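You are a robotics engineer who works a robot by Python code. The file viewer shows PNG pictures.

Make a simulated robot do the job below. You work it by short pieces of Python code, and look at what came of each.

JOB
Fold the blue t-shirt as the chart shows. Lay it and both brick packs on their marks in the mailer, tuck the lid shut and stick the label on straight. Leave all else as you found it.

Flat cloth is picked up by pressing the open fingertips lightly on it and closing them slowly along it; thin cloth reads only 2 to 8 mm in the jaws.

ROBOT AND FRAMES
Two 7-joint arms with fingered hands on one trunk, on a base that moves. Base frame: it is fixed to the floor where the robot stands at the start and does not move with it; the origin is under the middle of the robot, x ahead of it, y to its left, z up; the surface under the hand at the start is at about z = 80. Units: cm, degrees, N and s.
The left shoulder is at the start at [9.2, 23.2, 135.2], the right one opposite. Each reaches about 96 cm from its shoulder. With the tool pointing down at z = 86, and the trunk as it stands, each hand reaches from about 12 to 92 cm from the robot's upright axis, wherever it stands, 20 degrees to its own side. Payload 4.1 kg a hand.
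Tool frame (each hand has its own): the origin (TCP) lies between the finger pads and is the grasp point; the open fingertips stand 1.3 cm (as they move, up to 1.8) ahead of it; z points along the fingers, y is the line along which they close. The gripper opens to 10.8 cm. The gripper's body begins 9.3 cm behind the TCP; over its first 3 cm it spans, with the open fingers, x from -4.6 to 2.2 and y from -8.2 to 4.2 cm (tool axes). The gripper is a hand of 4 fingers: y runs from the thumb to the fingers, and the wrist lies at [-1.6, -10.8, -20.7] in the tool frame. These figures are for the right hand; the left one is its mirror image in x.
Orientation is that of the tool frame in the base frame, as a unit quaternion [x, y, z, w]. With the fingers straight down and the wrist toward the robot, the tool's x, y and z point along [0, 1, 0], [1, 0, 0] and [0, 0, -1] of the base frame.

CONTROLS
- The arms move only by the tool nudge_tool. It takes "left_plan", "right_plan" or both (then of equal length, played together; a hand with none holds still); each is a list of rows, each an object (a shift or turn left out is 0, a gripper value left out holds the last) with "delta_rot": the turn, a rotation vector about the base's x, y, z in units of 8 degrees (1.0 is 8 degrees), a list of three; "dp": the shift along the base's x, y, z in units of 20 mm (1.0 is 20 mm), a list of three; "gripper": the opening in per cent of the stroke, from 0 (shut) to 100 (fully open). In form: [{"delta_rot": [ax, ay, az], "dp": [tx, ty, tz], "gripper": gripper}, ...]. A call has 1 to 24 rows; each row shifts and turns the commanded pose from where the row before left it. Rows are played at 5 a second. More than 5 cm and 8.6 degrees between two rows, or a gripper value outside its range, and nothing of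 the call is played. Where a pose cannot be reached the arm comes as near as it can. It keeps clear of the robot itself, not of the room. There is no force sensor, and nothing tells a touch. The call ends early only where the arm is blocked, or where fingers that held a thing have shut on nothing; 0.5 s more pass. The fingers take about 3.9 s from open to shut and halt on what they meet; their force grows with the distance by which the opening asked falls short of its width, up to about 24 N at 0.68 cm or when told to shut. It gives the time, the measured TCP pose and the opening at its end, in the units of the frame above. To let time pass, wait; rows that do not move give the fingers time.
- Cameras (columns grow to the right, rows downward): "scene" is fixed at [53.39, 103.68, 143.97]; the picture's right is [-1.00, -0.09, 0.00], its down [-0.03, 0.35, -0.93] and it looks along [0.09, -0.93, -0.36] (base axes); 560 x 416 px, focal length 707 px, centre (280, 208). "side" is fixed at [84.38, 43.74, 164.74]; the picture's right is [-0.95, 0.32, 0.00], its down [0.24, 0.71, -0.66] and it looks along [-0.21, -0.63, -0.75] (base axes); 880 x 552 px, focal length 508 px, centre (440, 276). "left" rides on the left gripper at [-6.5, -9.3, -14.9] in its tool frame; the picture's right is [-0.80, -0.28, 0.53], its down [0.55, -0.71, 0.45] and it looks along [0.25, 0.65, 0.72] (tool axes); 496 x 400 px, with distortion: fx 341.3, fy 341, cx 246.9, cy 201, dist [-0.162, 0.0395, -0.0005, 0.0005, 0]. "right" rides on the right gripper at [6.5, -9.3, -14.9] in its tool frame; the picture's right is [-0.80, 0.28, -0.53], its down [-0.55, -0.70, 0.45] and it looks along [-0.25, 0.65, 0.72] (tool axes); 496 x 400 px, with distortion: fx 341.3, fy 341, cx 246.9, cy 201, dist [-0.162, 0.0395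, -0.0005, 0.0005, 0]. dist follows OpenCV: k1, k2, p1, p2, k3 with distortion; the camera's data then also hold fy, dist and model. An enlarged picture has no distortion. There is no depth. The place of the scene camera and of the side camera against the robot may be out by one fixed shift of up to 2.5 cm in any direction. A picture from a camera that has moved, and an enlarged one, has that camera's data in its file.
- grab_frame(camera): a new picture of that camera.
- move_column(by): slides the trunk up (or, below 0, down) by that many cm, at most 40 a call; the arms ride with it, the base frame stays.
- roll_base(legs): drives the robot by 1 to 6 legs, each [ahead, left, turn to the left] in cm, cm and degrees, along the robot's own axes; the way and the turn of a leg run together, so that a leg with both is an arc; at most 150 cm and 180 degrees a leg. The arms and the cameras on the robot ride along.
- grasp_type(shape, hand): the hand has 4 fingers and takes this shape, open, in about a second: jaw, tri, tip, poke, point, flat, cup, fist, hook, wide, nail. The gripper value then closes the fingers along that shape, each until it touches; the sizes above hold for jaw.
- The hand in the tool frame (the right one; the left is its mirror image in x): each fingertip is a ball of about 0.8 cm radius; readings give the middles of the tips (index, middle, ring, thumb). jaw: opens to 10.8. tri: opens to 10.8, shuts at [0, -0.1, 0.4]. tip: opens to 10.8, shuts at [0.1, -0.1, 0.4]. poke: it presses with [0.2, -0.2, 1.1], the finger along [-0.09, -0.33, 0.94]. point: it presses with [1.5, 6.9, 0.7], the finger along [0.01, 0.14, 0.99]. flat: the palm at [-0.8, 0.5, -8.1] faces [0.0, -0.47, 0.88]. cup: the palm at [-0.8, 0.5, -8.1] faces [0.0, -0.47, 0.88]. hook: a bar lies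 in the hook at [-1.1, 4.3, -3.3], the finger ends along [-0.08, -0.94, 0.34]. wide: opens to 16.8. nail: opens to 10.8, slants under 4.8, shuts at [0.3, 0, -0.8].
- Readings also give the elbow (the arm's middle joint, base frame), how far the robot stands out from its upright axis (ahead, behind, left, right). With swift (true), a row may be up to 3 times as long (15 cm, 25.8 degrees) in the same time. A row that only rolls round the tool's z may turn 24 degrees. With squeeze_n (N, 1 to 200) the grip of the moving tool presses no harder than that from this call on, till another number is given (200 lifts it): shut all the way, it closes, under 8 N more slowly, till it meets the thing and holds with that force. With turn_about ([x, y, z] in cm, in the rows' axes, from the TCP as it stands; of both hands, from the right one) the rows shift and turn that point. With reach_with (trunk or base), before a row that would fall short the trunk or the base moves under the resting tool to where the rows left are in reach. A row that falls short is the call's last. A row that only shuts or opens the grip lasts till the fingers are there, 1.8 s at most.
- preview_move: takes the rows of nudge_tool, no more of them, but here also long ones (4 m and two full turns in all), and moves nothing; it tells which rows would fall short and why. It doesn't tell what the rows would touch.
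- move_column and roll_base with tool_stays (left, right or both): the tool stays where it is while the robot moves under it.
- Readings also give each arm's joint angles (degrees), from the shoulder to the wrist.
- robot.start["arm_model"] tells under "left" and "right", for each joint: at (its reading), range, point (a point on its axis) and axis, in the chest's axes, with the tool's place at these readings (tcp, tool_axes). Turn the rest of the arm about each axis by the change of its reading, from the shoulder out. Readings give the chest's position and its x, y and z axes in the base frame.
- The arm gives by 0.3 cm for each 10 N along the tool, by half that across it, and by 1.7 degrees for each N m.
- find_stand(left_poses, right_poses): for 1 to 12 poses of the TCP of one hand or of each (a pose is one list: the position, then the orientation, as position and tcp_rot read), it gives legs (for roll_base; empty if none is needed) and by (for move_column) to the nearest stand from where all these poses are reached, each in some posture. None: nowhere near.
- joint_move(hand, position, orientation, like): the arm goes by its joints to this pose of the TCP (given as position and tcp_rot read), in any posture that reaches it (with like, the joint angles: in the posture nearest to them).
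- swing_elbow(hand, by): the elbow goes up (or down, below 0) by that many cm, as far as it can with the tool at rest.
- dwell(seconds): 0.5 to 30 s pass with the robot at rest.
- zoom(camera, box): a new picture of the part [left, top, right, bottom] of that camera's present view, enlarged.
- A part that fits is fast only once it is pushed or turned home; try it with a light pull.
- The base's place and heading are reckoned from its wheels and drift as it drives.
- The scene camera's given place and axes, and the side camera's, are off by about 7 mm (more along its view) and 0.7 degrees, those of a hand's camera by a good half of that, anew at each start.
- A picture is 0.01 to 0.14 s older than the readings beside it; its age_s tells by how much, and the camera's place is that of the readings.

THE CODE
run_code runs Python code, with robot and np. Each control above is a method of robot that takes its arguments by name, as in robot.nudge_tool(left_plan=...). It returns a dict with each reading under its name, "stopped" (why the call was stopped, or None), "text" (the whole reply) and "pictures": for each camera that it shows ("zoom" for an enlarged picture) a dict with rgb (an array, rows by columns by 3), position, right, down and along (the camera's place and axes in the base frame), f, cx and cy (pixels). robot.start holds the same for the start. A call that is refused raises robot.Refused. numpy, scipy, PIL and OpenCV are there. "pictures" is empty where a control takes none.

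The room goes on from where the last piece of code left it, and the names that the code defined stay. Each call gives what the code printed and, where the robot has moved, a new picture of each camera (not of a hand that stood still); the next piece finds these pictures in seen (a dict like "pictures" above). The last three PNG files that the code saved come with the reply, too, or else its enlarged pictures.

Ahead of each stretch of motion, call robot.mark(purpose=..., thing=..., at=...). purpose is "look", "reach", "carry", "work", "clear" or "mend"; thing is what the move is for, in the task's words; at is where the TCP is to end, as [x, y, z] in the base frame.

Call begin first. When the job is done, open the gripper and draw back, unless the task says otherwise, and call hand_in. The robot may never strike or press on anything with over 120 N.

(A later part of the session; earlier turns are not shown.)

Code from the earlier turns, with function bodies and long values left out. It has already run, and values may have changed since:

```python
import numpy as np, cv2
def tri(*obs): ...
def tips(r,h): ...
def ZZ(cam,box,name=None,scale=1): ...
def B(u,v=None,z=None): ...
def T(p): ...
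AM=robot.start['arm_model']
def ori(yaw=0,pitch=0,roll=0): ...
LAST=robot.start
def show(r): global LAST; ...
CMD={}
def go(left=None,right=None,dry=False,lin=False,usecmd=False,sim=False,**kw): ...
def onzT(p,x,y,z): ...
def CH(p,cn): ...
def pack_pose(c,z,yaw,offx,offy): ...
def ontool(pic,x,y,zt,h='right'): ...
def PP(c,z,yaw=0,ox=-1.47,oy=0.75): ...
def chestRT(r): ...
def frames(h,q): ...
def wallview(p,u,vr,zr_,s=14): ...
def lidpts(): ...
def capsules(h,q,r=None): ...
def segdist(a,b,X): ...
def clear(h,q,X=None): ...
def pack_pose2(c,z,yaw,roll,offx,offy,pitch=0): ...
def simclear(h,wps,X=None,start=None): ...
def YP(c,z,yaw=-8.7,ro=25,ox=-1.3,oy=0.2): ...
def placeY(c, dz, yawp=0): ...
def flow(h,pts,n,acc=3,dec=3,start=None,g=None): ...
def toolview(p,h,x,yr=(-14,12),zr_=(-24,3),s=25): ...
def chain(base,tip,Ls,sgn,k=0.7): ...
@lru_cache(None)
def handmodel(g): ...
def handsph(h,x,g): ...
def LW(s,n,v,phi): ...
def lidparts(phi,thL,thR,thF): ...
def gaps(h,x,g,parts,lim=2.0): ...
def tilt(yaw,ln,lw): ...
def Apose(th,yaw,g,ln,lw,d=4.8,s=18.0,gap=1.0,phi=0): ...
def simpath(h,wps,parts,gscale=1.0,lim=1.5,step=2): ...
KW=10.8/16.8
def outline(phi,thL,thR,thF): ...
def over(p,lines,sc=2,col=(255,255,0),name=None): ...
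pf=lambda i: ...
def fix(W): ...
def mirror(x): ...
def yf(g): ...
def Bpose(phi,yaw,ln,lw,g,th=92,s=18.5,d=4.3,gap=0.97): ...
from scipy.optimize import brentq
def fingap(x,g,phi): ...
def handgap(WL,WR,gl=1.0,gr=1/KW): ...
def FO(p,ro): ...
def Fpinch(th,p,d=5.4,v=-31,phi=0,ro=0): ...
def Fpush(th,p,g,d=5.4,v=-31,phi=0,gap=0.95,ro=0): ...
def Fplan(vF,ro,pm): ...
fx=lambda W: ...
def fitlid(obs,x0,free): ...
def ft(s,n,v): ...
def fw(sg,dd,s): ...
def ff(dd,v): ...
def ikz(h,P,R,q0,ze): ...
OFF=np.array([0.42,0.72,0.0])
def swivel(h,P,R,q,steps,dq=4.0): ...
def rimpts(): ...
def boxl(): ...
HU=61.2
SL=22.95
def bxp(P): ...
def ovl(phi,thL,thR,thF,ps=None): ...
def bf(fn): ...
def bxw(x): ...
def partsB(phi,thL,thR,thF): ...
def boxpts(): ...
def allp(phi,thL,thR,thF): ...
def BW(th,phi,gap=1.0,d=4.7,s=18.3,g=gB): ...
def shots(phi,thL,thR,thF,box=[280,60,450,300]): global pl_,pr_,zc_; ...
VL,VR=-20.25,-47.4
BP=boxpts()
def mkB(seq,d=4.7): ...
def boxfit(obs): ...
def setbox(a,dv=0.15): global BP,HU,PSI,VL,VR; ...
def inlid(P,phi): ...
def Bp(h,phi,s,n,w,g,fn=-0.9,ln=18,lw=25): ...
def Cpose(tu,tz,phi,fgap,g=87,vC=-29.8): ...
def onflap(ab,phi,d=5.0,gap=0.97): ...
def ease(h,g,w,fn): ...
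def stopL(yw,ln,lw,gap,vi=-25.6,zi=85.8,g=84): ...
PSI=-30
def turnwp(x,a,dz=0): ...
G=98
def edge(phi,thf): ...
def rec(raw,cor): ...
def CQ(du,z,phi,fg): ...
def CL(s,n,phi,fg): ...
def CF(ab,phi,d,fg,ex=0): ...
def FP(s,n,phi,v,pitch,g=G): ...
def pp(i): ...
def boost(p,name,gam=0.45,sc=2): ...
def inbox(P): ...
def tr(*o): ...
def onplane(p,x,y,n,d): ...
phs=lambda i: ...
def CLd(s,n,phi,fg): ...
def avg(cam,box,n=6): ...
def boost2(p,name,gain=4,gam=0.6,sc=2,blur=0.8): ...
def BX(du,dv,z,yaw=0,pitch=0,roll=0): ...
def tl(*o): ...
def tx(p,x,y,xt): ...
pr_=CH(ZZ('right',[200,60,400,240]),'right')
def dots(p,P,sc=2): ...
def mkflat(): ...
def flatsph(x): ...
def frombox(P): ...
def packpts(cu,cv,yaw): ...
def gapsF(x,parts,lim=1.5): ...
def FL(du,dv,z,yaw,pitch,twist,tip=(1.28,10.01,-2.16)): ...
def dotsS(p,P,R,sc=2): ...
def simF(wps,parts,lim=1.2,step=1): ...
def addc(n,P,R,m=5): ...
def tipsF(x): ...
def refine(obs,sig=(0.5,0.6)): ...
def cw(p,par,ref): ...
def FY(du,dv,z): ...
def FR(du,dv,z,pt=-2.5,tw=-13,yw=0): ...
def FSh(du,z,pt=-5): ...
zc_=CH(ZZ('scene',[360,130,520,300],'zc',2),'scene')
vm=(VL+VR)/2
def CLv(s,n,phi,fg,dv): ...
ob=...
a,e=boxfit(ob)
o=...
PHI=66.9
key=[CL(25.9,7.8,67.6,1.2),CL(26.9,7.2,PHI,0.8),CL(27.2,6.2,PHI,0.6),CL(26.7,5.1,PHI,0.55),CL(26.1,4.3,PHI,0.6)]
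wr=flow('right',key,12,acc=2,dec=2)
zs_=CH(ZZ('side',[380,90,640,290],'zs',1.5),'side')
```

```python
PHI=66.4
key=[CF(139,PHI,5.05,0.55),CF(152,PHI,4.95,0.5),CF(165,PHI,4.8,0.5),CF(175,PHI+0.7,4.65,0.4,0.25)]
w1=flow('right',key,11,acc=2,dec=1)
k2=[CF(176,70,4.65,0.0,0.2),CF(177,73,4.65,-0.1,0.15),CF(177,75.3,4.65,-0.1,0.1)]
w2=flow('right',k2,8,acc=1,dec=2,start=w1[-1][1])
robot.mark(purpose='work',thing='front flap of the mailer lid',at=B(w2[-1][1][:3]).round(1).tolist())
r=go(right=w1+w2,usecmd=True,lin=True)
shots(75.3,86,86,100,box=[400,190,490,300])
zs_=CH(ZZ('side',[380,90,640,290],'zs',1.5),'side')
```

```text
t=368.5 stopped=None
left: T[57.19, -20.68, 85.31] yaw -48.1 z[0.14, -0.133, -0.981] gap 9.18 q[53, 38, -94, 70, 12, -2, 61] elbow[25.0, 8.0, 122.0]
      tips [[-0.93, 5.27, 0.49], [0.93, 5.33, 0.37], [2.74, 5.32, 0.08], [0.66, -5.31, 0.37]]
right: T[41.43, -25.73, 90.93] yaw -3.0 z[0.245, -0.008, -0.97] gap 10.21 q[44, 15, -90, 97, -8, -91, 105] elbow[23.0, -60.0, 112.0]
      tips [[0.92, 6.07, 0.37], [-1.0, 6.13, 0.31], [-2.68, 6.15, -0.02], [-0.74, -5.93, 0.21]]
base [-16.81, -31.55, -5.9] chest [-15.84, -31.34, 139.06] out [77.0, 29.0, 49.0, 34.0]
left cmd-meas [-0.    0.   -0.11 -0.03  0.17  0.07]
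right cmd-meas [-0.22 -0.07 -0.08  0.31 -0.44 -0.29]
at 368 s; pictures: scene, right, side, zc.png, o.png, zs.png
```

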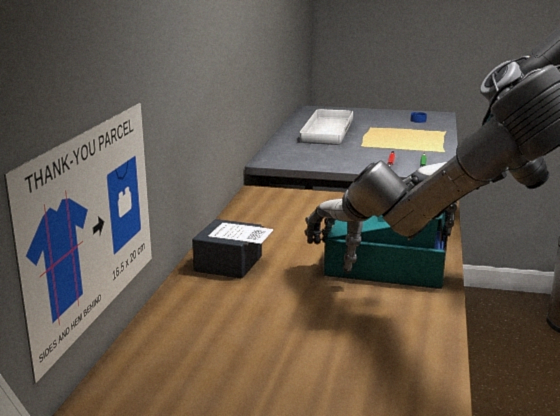

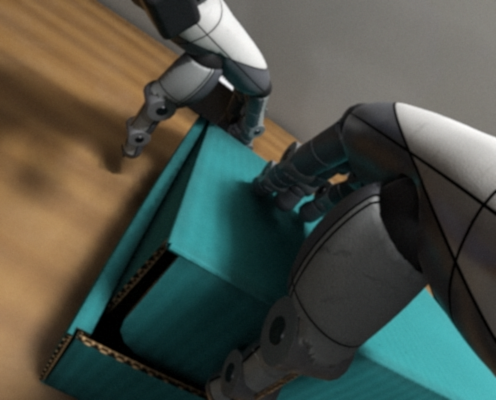

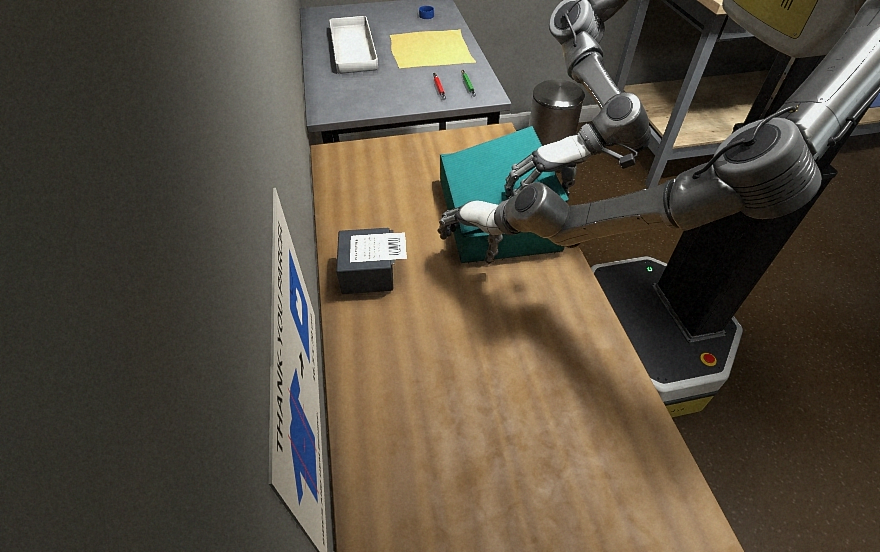

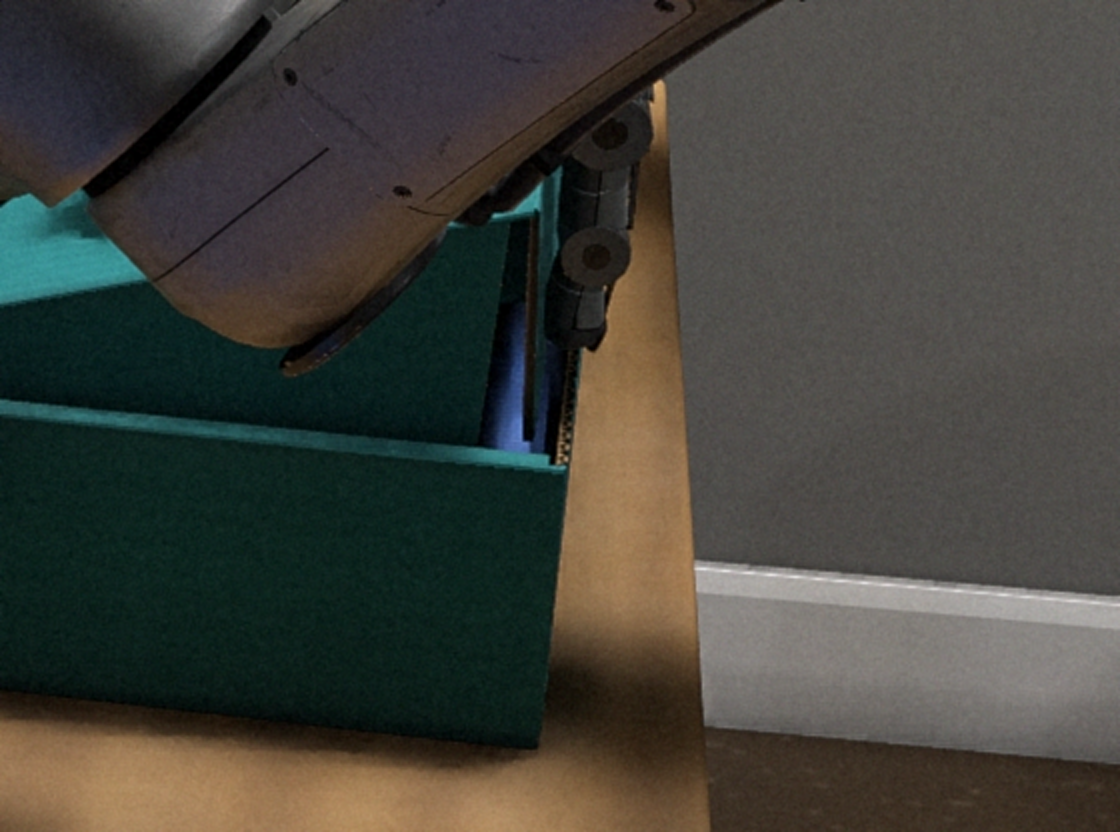

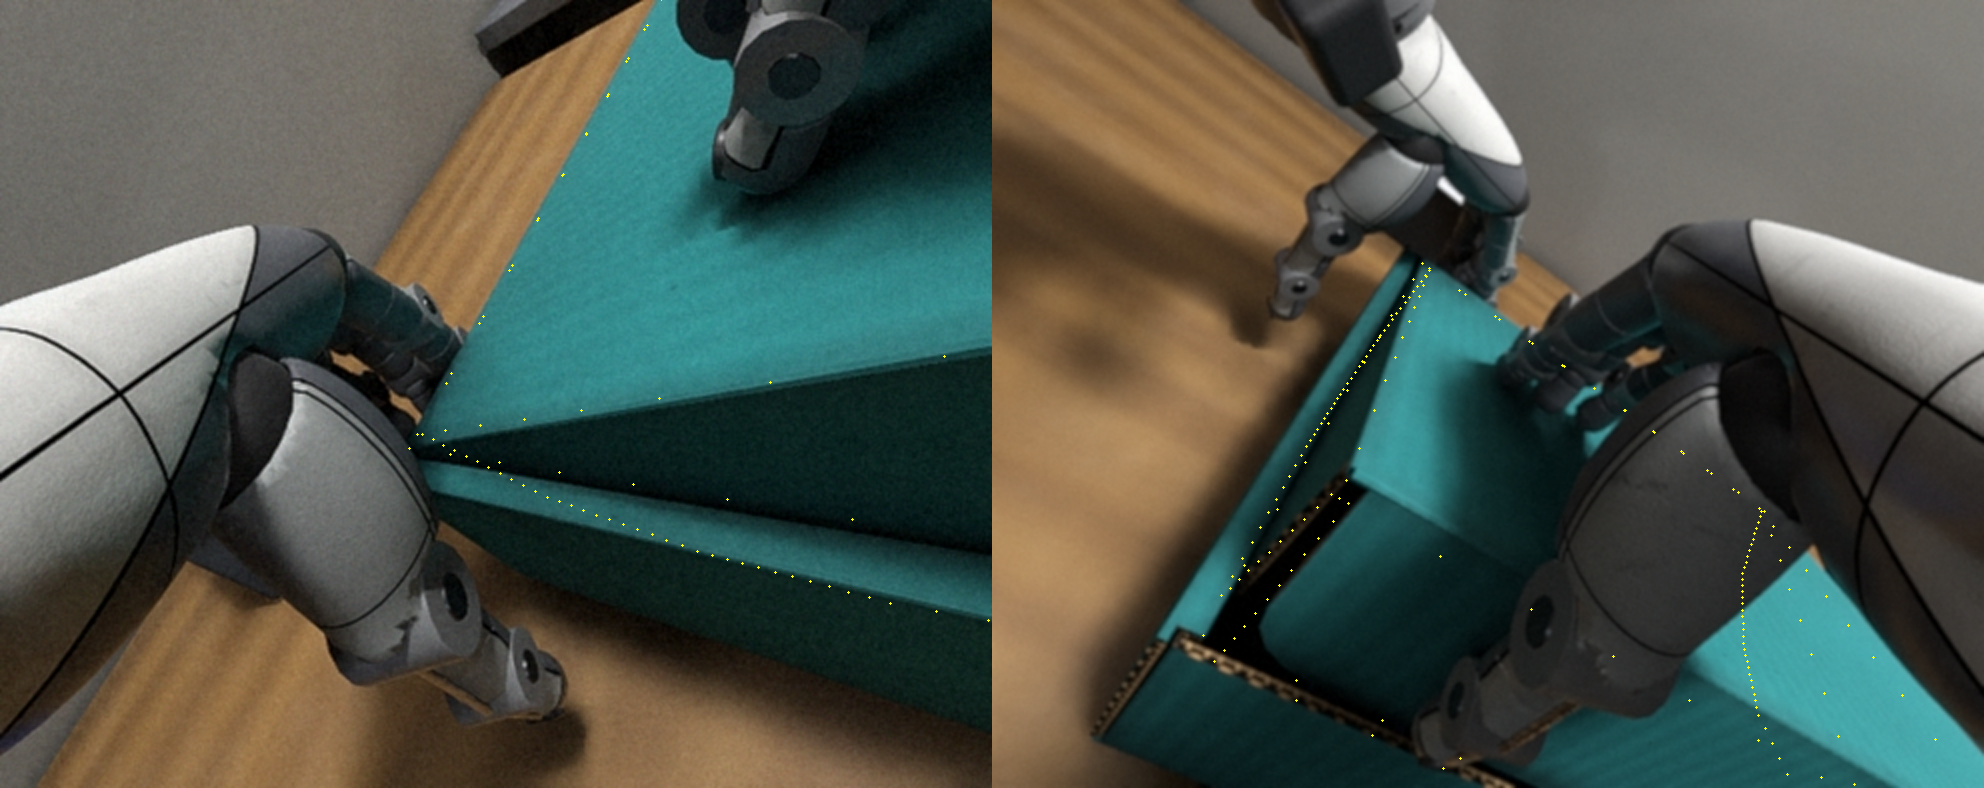

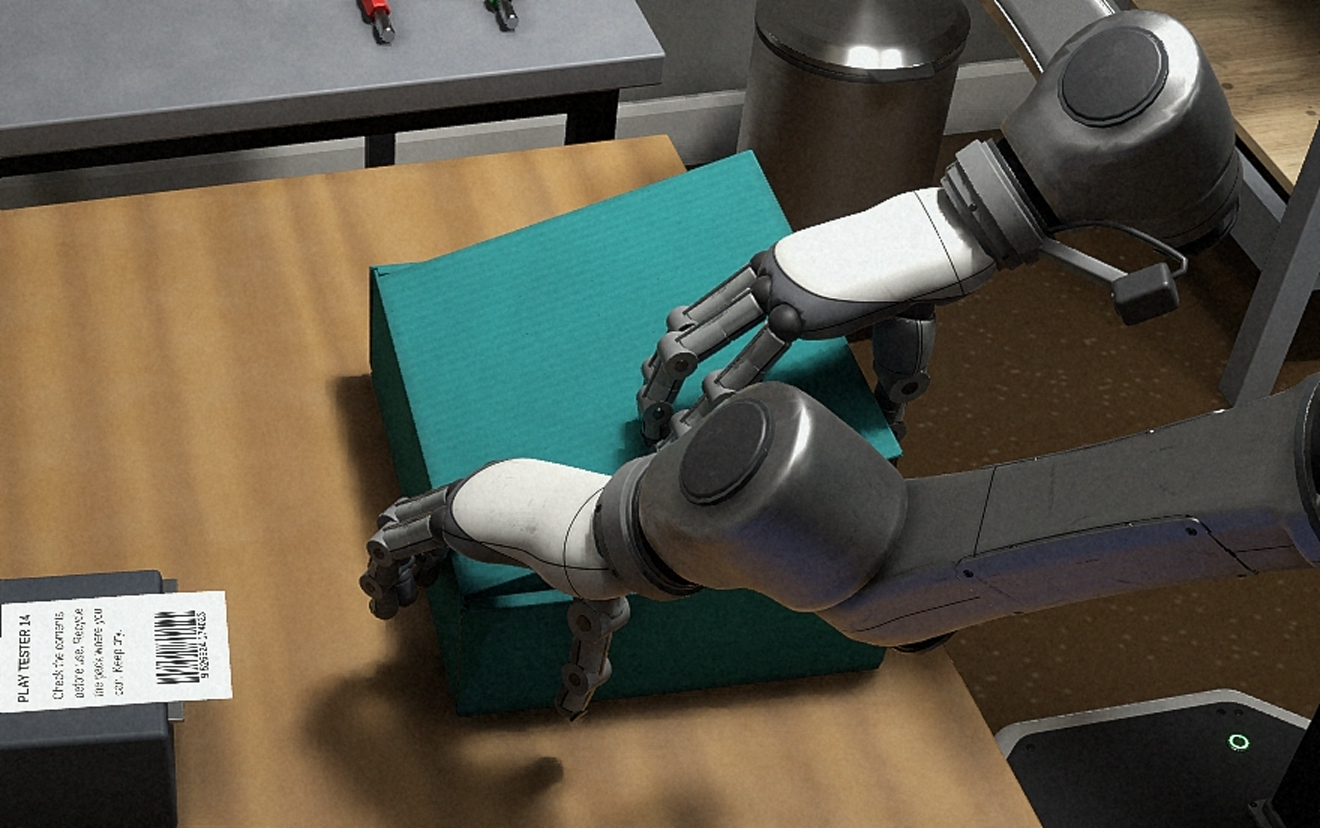

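```python
th=T(tips(LAST,'right'))-OFF
for p in th: print(inlid(p,74.5).round(2)-[0,0,vm], inbox(p).round(2))
vf=float((inlid(th[0],74.5)[2]+inlid(th[1],74.5)[2])/2)
def PD(s,phi,tz,n=-0.8):
    f=lambda p:(T(ori(0,p,0).apply([0,-2*(yf(G)+0.05),-0.2]))[2]+LW(s,n,0,phi)[2]-tz)
    return FP(s,n,phi,vf-0.1,brentq(f,-20,40))
s0=float(inlid(th[1],74.5)[0])-0.15
key=[PD(s0+0.1,77,89.15),PD(s0+0.25,80,89.15),PD(s0+0.3,84,89.1),PD(s0+0.3,89.5,88.7)]
print(np.round(CMD['right'],2)); 
for k in key: print(np.round(k,2),gaps('right',k,G,{'box':BP},1))
wr=flow('right',key,11,acc=2,dec=2)
robot.mark(purpose='work',thing='lid of the mailer',at=B(wr[-1][1][:3]).round(1).tolist())
r=go(right=wr,usecmd=True,lin=True)
shots(89,86,86,90,box=[310,190,480,300])
zs_=CH(ZZ('side',[380,90,640,290],'zs',1.5),'side')
```

```text
[12.18 -0.94  9.5 ] [-11.49   9.51  92.06]
[12.17 -1.01  7.58] [-11.46   7.59  92.12]
[12.32 -1.29  5.9 ] [-11.53   5.91  92.44]
[22.7   4.87  7.92] [-23.17   7.93  89.27]
[ 41.21 -25.81  90.85  -2.65  13.72   0.  ]
[ 41.2  -25.9   90.61  -2.65  11.7    0.  ] {'thumb-box': 0.4}
[ 40.85 -25.89  90.32  -2.65   8.88   0.  ] {'thumb-box': 0.5}
[ 40.61 -25.88  89.89  -2.65   5.14   0.  ] {'thumb-box': 0.7}
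[ 40.47 -25.87  89.1   -2.65   1.46   0.  ] {'thumb-box': 0.5}
t=371.2 stopped=None
left: T[57.16, -20.66, 85.3] yaw -48.2 z[0.142, -0.132, -0.981] gap 9.07 q[53, 38, -94, 70, 12, -2, 61] elbow[25.0, 8.0, 122.0]
      tips [[-0.83, 5.29, 0.4], [0.93, 5.33, 0.37], [2.74, 5.32, 0.08], [0.66, -5.31, 0.37]]
right: T[40.82, -25.81, 89.32] yaw -2.5 z[0.051, -0.001, -0.999] gap 10.15 q[44, 16, -86, 97, 4, -88, 100] elbow[24.0, -60.0, 112.0]
      tips [[0.86, 5.99, 0.42], [-1.01, 6.19, 0.4], [-2.68, 6.15, -0.02], [-0.73, -5.76, 0.14]]
base [-16.81, -31.54, -5.9] chest [-15.85, -31.31, 138.96] out [77.0, 29.0, 49.0, 34.0]
left cmd-meas [ 0.03 -0.02 -0.1   0.06  0.13 -0.05]
right cmd-meas [-0.35 -0.06 -0.22 -0.14 -1.46 -0.09]
at 371 s; pictures: scene, right, side, zc.png, o.png, zs.png
```

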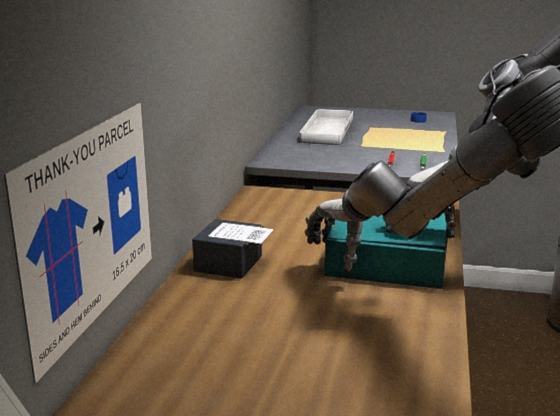

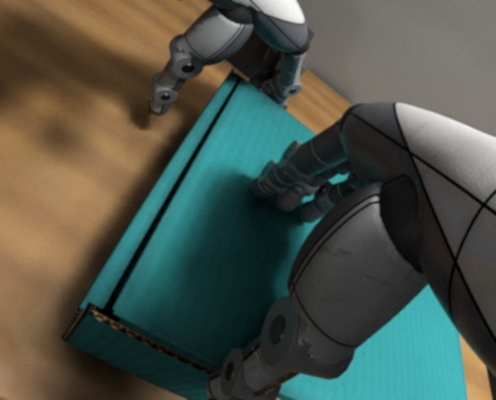

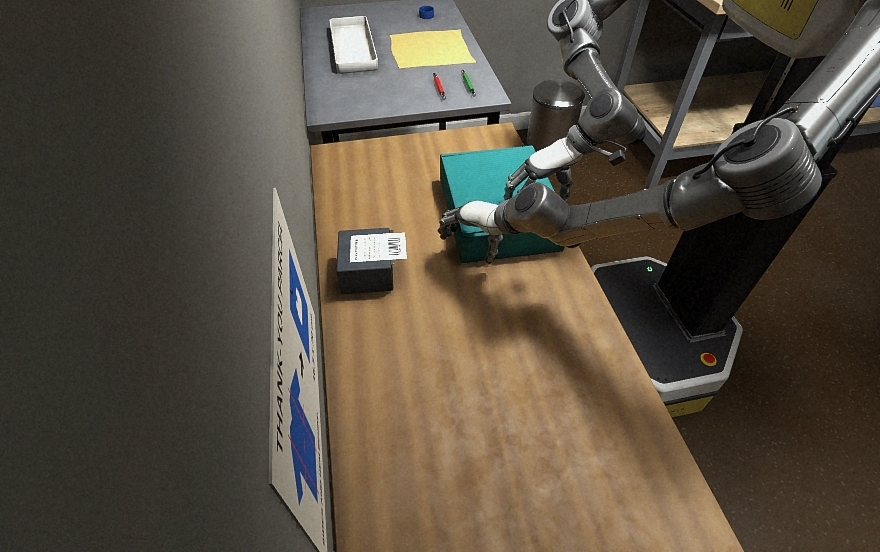

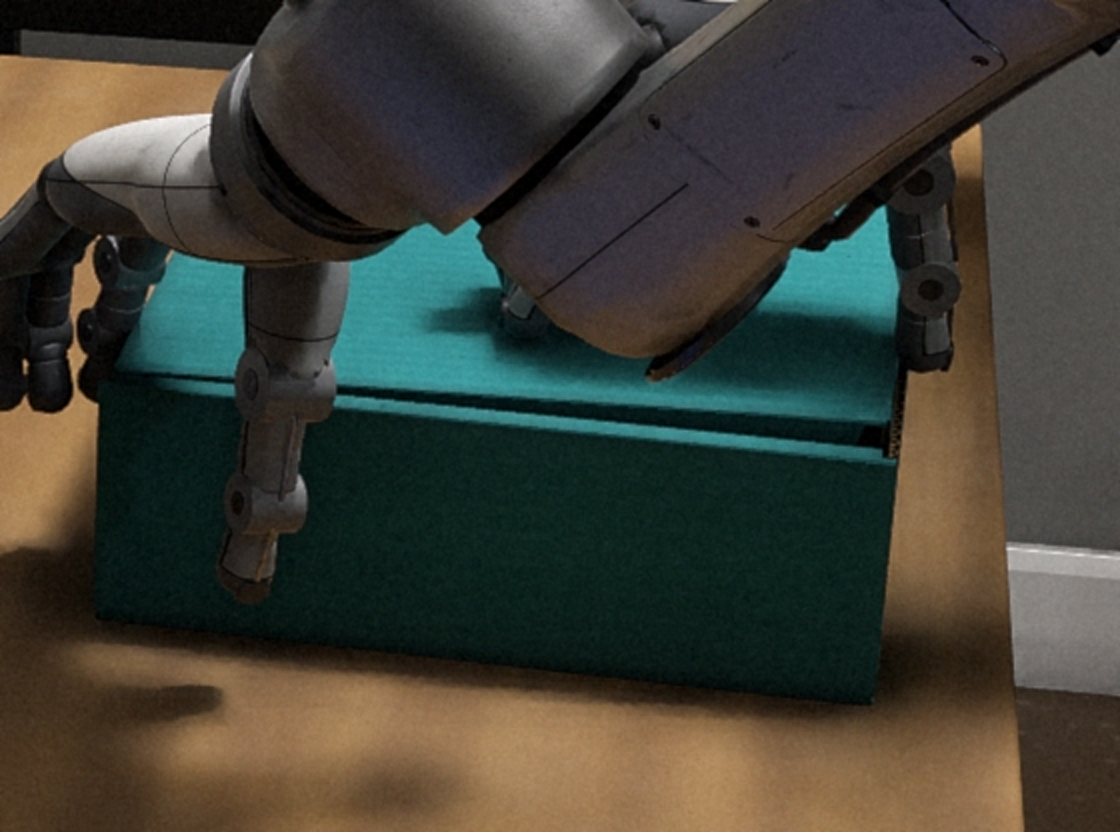

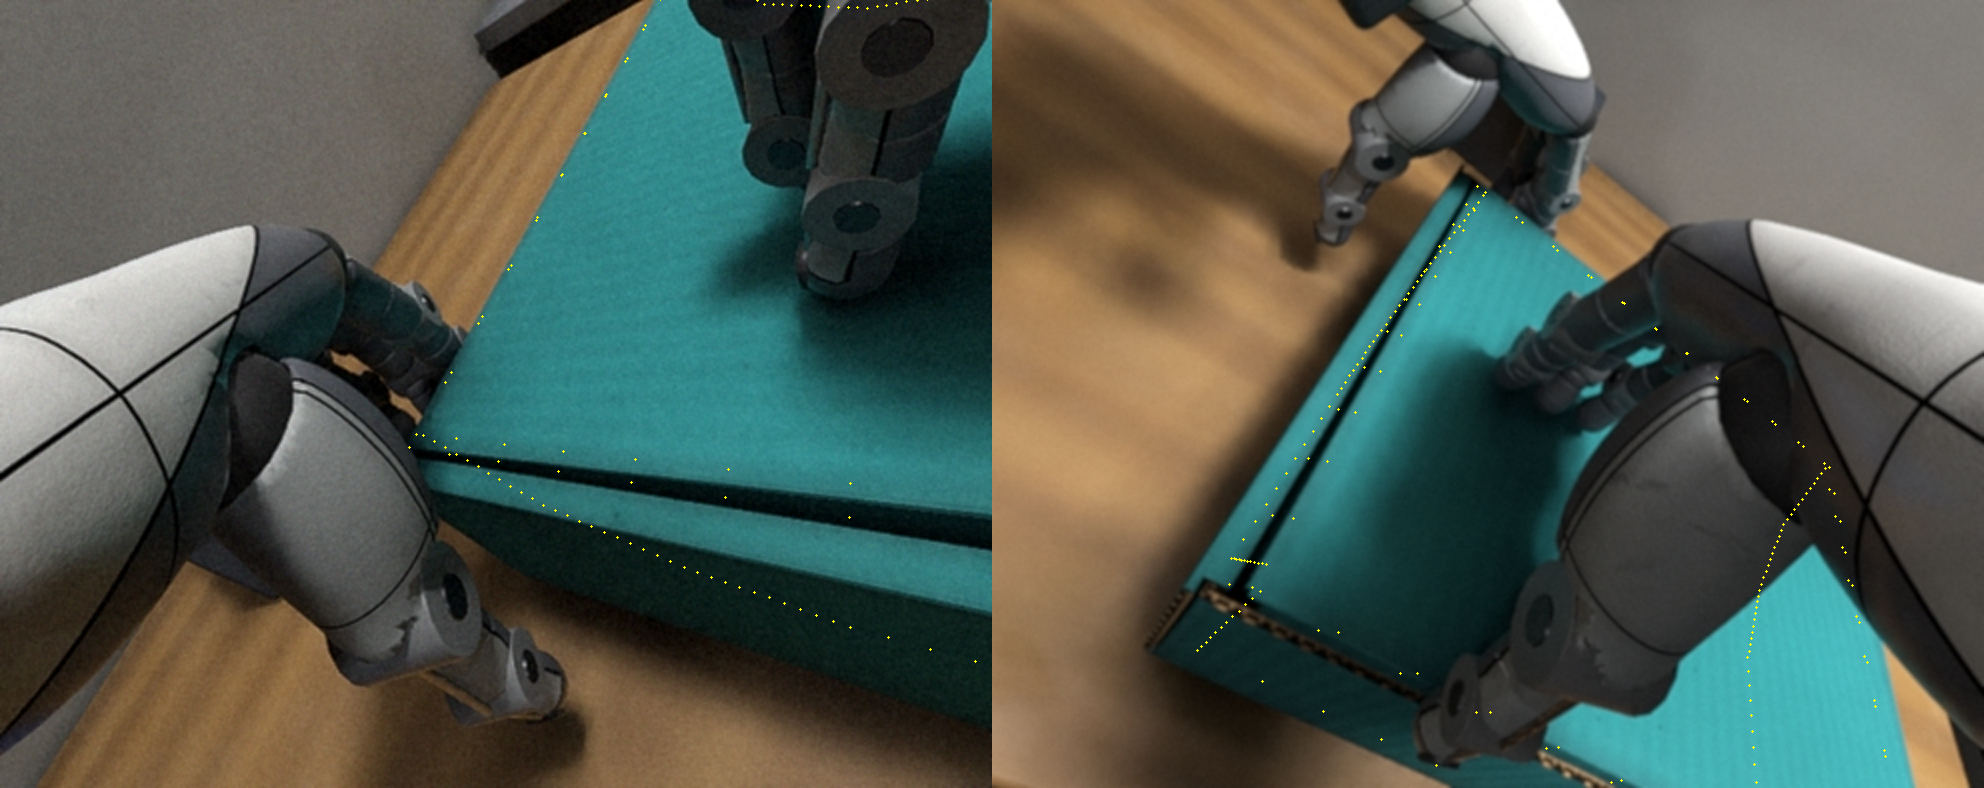

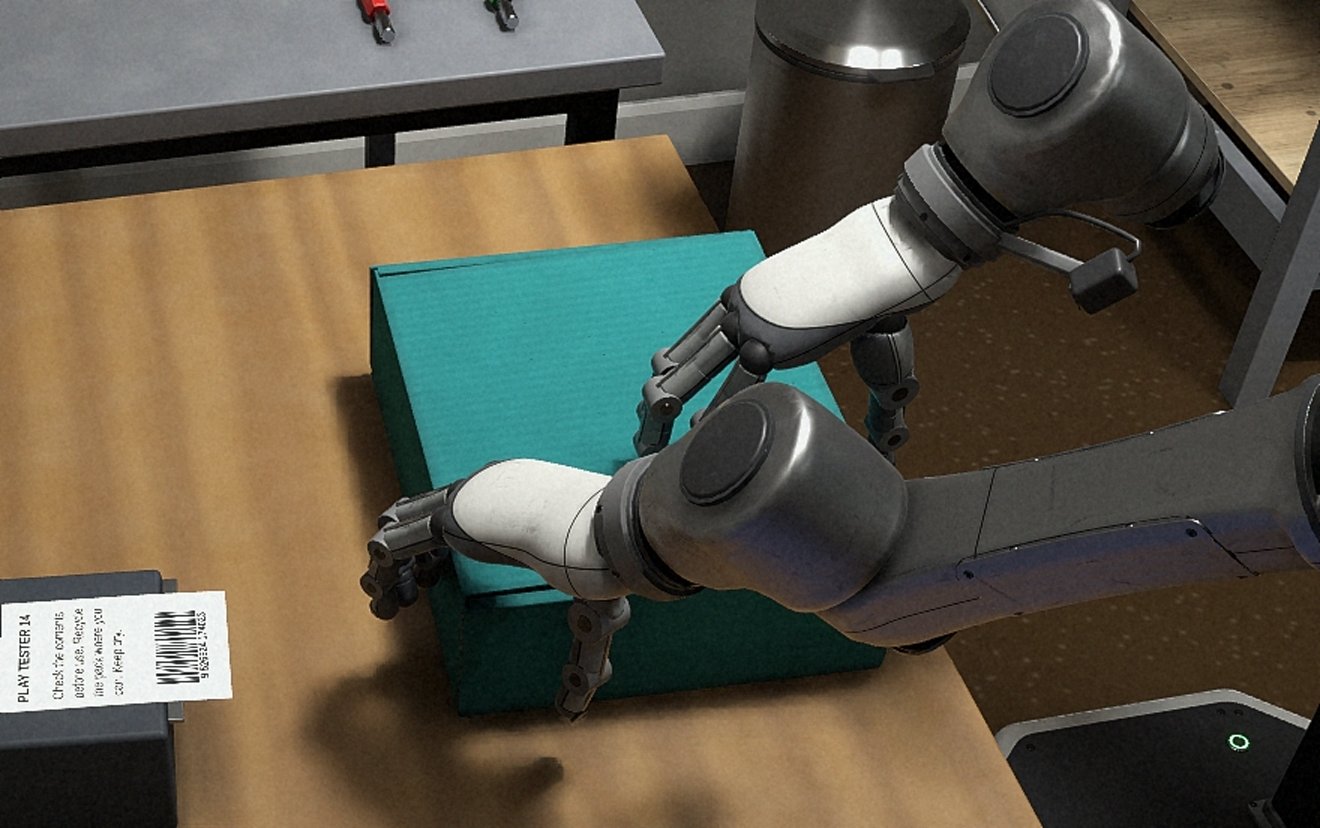

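```python
lS=avg('side',[325,215,425,300],3); boost2(lS,'z1',1,0.7,1.5,0.5)
lC=avg('scene',[185,205,285,285],4); boost2(lC,'z2',1,0.6,2,0.5)
```

```text
at 371 s; pictures: z1.png, z2.png
```

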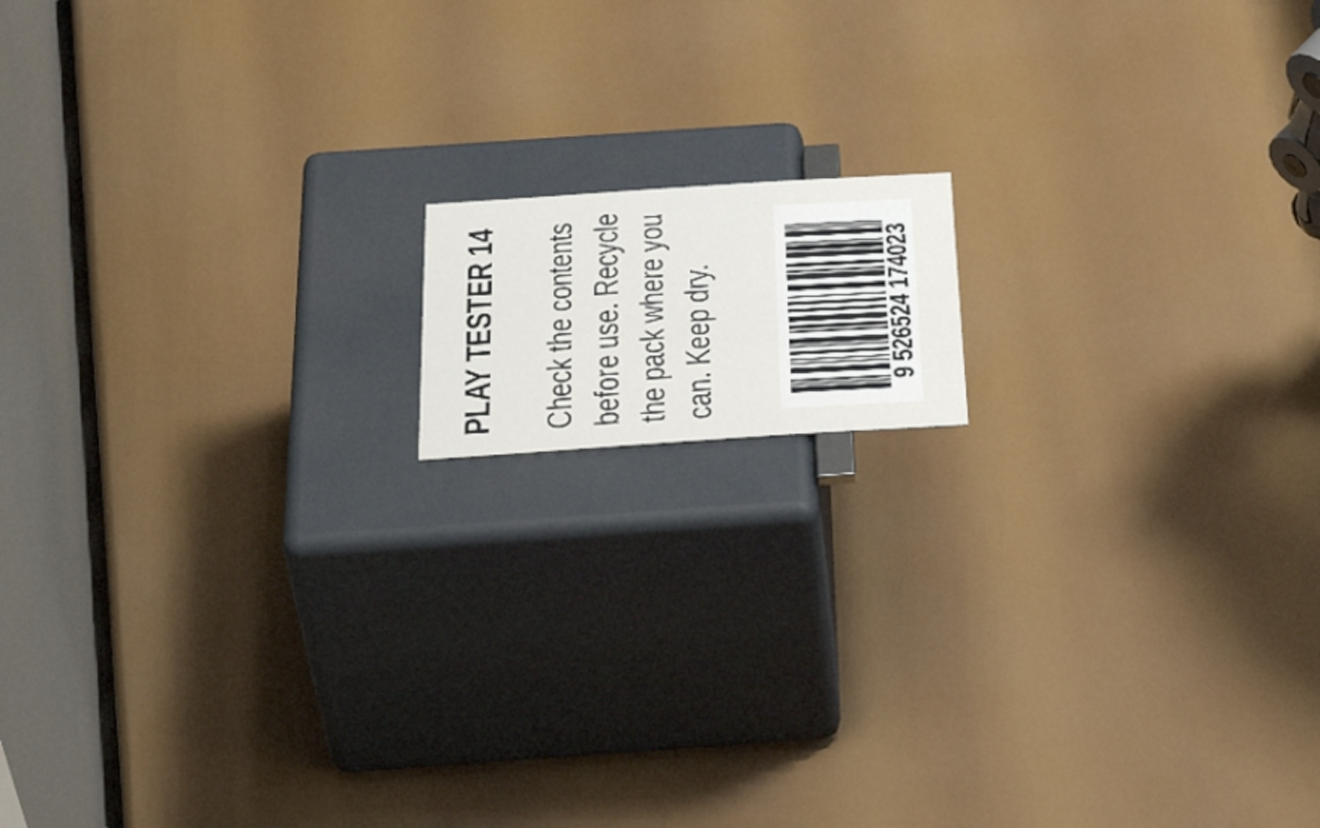

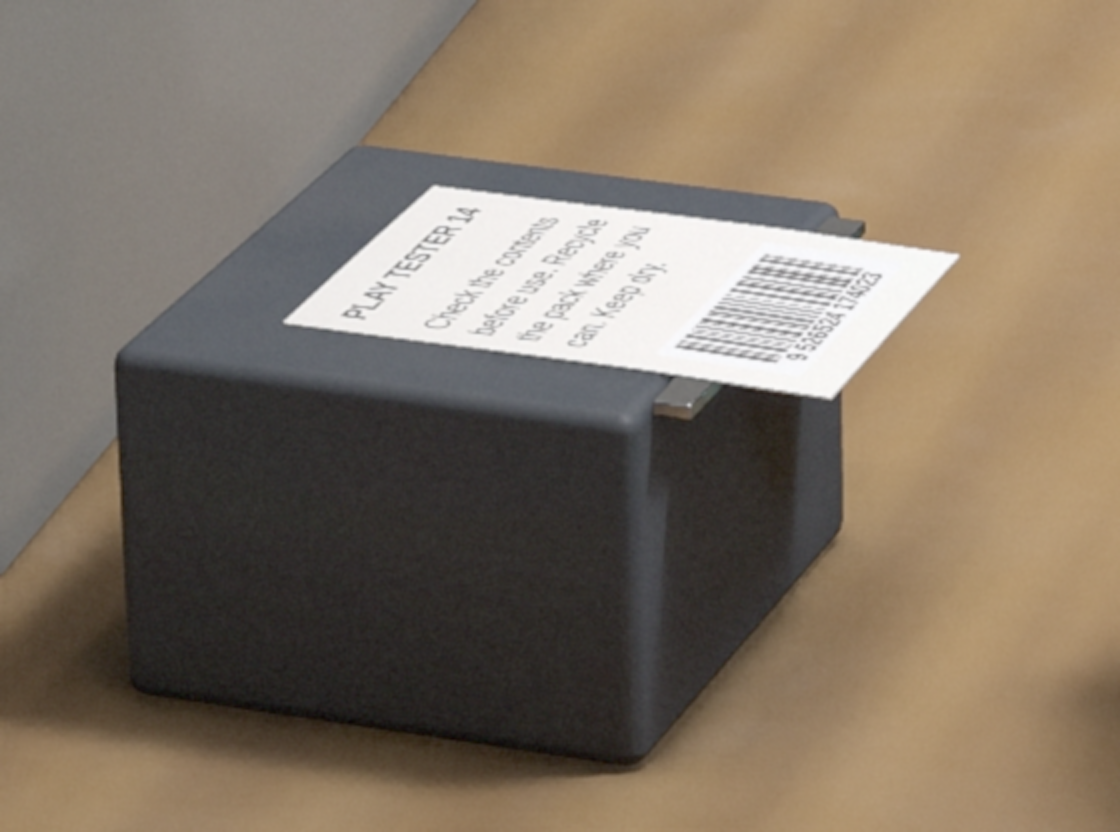

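```python
LB={}
for nm,a,b in[('far R',(426,204),(433,185)),('far L',(418,460),(283,322)),('free R',(951,172),(960,254)),('free L',(969,424),(832,399)),('bar L',(855,474),(693,403)),('bar R',(839,144),(864,222)),('top FL',(818,508),(640,418)),('top BL',(286,545),(118,358)),('foot FL',(838,735),(645,757))]:
    X,e=tri((lS,a[0]/1.5,a[1]/1.5),(lC,b[0]/2,b[1]/2))[:2]; LB[nm]=T(X); print(nm,T(X).round(2),np.round(e,2),'side only z=87:',onzT(lS,a[0]/1.5,a[1]/1.5,87.0).round(2))
for a,b in[('far R','free R'),('far L','free L'),('far R','far L'),('free R','free L')]:
    d=LB[a]-LB[b]; print(a,b,np.linalg.norm(d).round(2),np.degrees(np.arctan2(d[1],d[0])).round(1))
print(HU,vm,PSI)
show(LAST)
print(AM['left']['range'])
```

```text
far R [ 82.09 -26.66  87.51] [0.03 0.03] side only z=87: [ 82.09 -27.23  87.  ]
far L [ 82.93 -19.09  87.49] [0.02 0.02] side only z=87: [ 82.94 -19.56  87.  ]
free R [ 70.67 -25.4   87.45] [0.02 0.02] side only z=87: [ 70.6  -25.88  87.  ]
free L [ 71.49 -17.86  87.39] [0.02 0.02] side only z=87: [ 71.44 -18.23  87.  ]
bar L [ 74.02 -16.87  87.47] [0.01 0.01] side only z=87: [ 74.  -17.3  87. ]
bar R [ 72.98 -26.8   87.41] [0.04 0.04] side only z=87: [ 72.9  -27.27  87.  ]
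top FL [ 74.9  -16.18  87.37] [0.02 0.02] side only z=87: [ 74.9  -16.51  87.  ]
top BL [ 85.84 -17.62  87.08] [0.04 0.04] side only z=87: [ 85.83 -17.72  87.  ]
foot FL [ 74.97 -16.07  80.19] [0.07 0.07] side only z=87: [ 75.37 -10.34  87.  ]
far R free R 11.49 -6.3
far L free L 11.5 -6.1
far R far L 7.62 -96.3
free R free L 7.58 -96.2
58.06 -35.87 -2.65
t=371.2 stopped=None
left: T[57.16, -20.66, 85.3] yaw -48.2 z[0.142, -0.132, -0.981] gap 9.07 q[53, 38, -94, 70, 12, -2, 61] elbow[25.0, 8.0, 122.0]
      tips [[-0.83, 5.29, 0.4], [0.93, 5.33, 0.37], [2.74, 5.32, 0.08], [0.66, -5.31, 0.37]]
right: T[40.82, -25.81, 89.32] yaw -2.5 z[0.051, -0.001, -0.999] gap 10.15 q[44, 16, -86, 97, 4, -88, 100] elbow[24.0, -60.0, 112.0]
      tips [[0.86, 5.99, 0.42], [-1.01, 6.19, 0.4], [-2.68, 6.15, -0.02], [-0.73, -5.76, 0.14]]
base [-16.81, -31.54, -5.9] chest [-15.85, -31.31, 138.96] out [77.0, 29.0, 49.0, 34.0]
[[-66.0, 170.0], [-23.0, 147.0], [-147.0, 147.0], [2.0, 144.0], [-164.0, 164.0], [-115.0, 115.0], [-172.0, 172.0]]
at 371 s; pictures: none, as the robot has not moved
```

```python
ob=[(zc_,100/2,380/2,'LBt'),(zc_,95/2,619/2,'LBb'),(zc_,896/2,462/2,'LFt'),(zc_,873/2,704/2,'LFb'),(zs_,370/1.5,268/1.5,'RBt'),(zs_,459/1.5,715/1.5,'LBb')]
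a,e=boxfit(ob); print(a,e); setbox(a,0.1); vm=(VL+VR)/2
kP=FP(20.6,-0.05,90,vm+0.3,3)
key=[FP(12.6,-1.6,89,vf-0.3,0),FP(16.5,-2.3,89,vm+4,1),FP(20.3,-1.9,89,vm+0.6,2.5),FP(20.6,-0.8,89,vm+0.3,3),kP]
wr=flow('right',key,14,acc=2,dec=3)
simpath('right',wr,allp(88,86,86,90),gscale=1/KW,step=1,lim=1.2)
robot.mark(purpose='work',thing='lid of the mailer, pressed home',at=B(kP[:3]).round(1).tolist())
r=go(right=wr,usecmd=True,lin=True)
print(inbox(T(tips(LAST,'right'))-OFF).round(2))
shots(90,86,86,90,box=[400,200,470,260])
```

```text
[ 58.19 -35.96  -2.45] 0.08
   0 [40.4, -25.9, 89.5, -2.6, 0.9, 0.0] 63 [44, 17, -85, 98, 7, -88, 99] 0.0 {'middle-panel': -0.1, 'index-panel': -0.1, 'ring-panel': 0.3, 'thumb-flap': 0.7, 'thumb-panel': 0.8, 'thumb-box': 0.9}
   1 [40.2, -26.2, 90.2, -2.4, 0.0, 0.0] 63 [44, 17, -84, 100, 8, -89, 99] 0.0 {'middle-panel': 0.5, 'index-panel': 0.5, 'ring-panel': 0.9}
   2 [39.4, -27.1, 90.5, -2.4, 0.2, 0.0] 63 [44, 19, -84, 102, 7, -90, 99] 0.0 {'middle-panel': 0.8, 'index-panel': 0.8}
   3 [38.5, -28.0, 90.7, -2.4, 0.4, 0.0] 63 [43, 20, -85, 105, 6, -91, 99] 0.0 {'middle-panel': 1.0, 'index-panel': 1.0}
   4 [37.6, -28.9, 90.8, -2.4, 0.6, 0.0] 63 [42, 21, -85, 107, 5, -92, 100] 0.0 {'middle-panel': 1.0, 'index-panel': 1.1}
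   5 [36.7, -29.7, 90.8, -2.4, 0.9, 0.0] 63 [41, 22, -86, 109, 4, -93, 100] 0.0 {'middle-panel': 1.1, 'index-panel': 1.1}
   6 [35.8, -30.6, 90.8, -2.4, 1.1, 0.0] 63 [40, 23, -86, 111, 3, -93, 101] 0.0 {'middle-panel': 1.1, 'index-panel': 1.1}
   7 [34.8, -31.4, 90.8, -2.4, 1.4, 0.0] 63 [39, 25, -87, 113, 1, -94, 101] 0.0 {'middle-panel': 1.0, 'index-panel': 1.1}
   8 [33.8, -32.2, 90.7, -2.4, 1.7, 0.0] 63 [38, 26, -88, 114, 0, -95, 102] 0.0 {'middle-panel': 0.9, 'index-panel': 1.0}
   9 [32.9, -32.9, 90.5, -2.4, 2.1, 0.0] 63 [37, 27, -89, 116, -2, -95, 102] 0.0 {'middle-panel': 0.8, 'index-panel': 0.8}
   10 [32.1, -33.6, 89.9, -2.4, 2.8, 0.0] 63 [36, 27, -90, 116, -4, -95, 103] 0.0 {'middle-panel': 0.2, 'index-panel': 0.3, 'ring-panel': 0.7}
   11 [31.9, -33.7, 89.0, -2.4, 3.0, 0.0] 63 [36, 27, -91, 115, -5, -94, 104] 0.0 {'middle-panel': -0.7, 'index-panel': -0.6, 'ring-panel': -0.2}
   12 [31.9, -33.7, 88.4, -2.4, 3.0, 0.0] 63 [36, 27, -91, 114, -5, -93, 104] 0.0 {'ring-panel': -0.9, 'index-panel': -0.8, 'middle-panel': -0.7}
   13 [31.9, -33.7, 88.1, -2.4, 3.0, 0.0] 63 [35, 27, -91, 113, -6, -93, 104] 0.0 {'middle-panel': -0.8, 'index-panel': -0.8, 'ring-panel': -0.7}
t=374.5 stopped=None
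left: T[57.1, -20.68, 85.3] yaw -48.2 z[0.142, -0.132, -0.981] gap 8.94 q[53, 38, -94, 70, 12, -2, 61] elbow[25.0, 8.0, 122.0]
      tips [[-0.85, 5.24, 0.24], [0.93, 5.33, 0.37], [2.74, 5.32, 0.08], [0.66, -5.31, 0.37]]
right: T[32.15, -33.67, 88.41] yaw -2.4 z[0.076, -0.002, -0.997] gap 10.58 q[35, 26, -91, 113, -8, -94, 104] elbow[19.0, -68.0, 110.0]
      tips [[0.86, 5.99, 0.42], [-0.97, 6.23, 0.42], [-2.68, 6.15, -0.02], [-0.66, -5.96, 0.16]]
base [-16.81, -31.54, -5.9] chest [-15.98, -31.34, 139.05] out [77.0, 29.0, 49.0, 42.0]
[[-20.5    1.2   88.45]
 [-20.26  -0.63  88.47]
 [-20.37  -2.34  88.9 ]
 [-32.43  -0.32  87.79]]
left cmd-meas [ 0.09  0.   -0.1   0.06  0.13 -0.05]
right cmd-meas [-0.21 -0.03 -0.33 -0.01 -1.39 -0.05]
at 374 s; pictures: scene, right, side, zc.png, o.png
```

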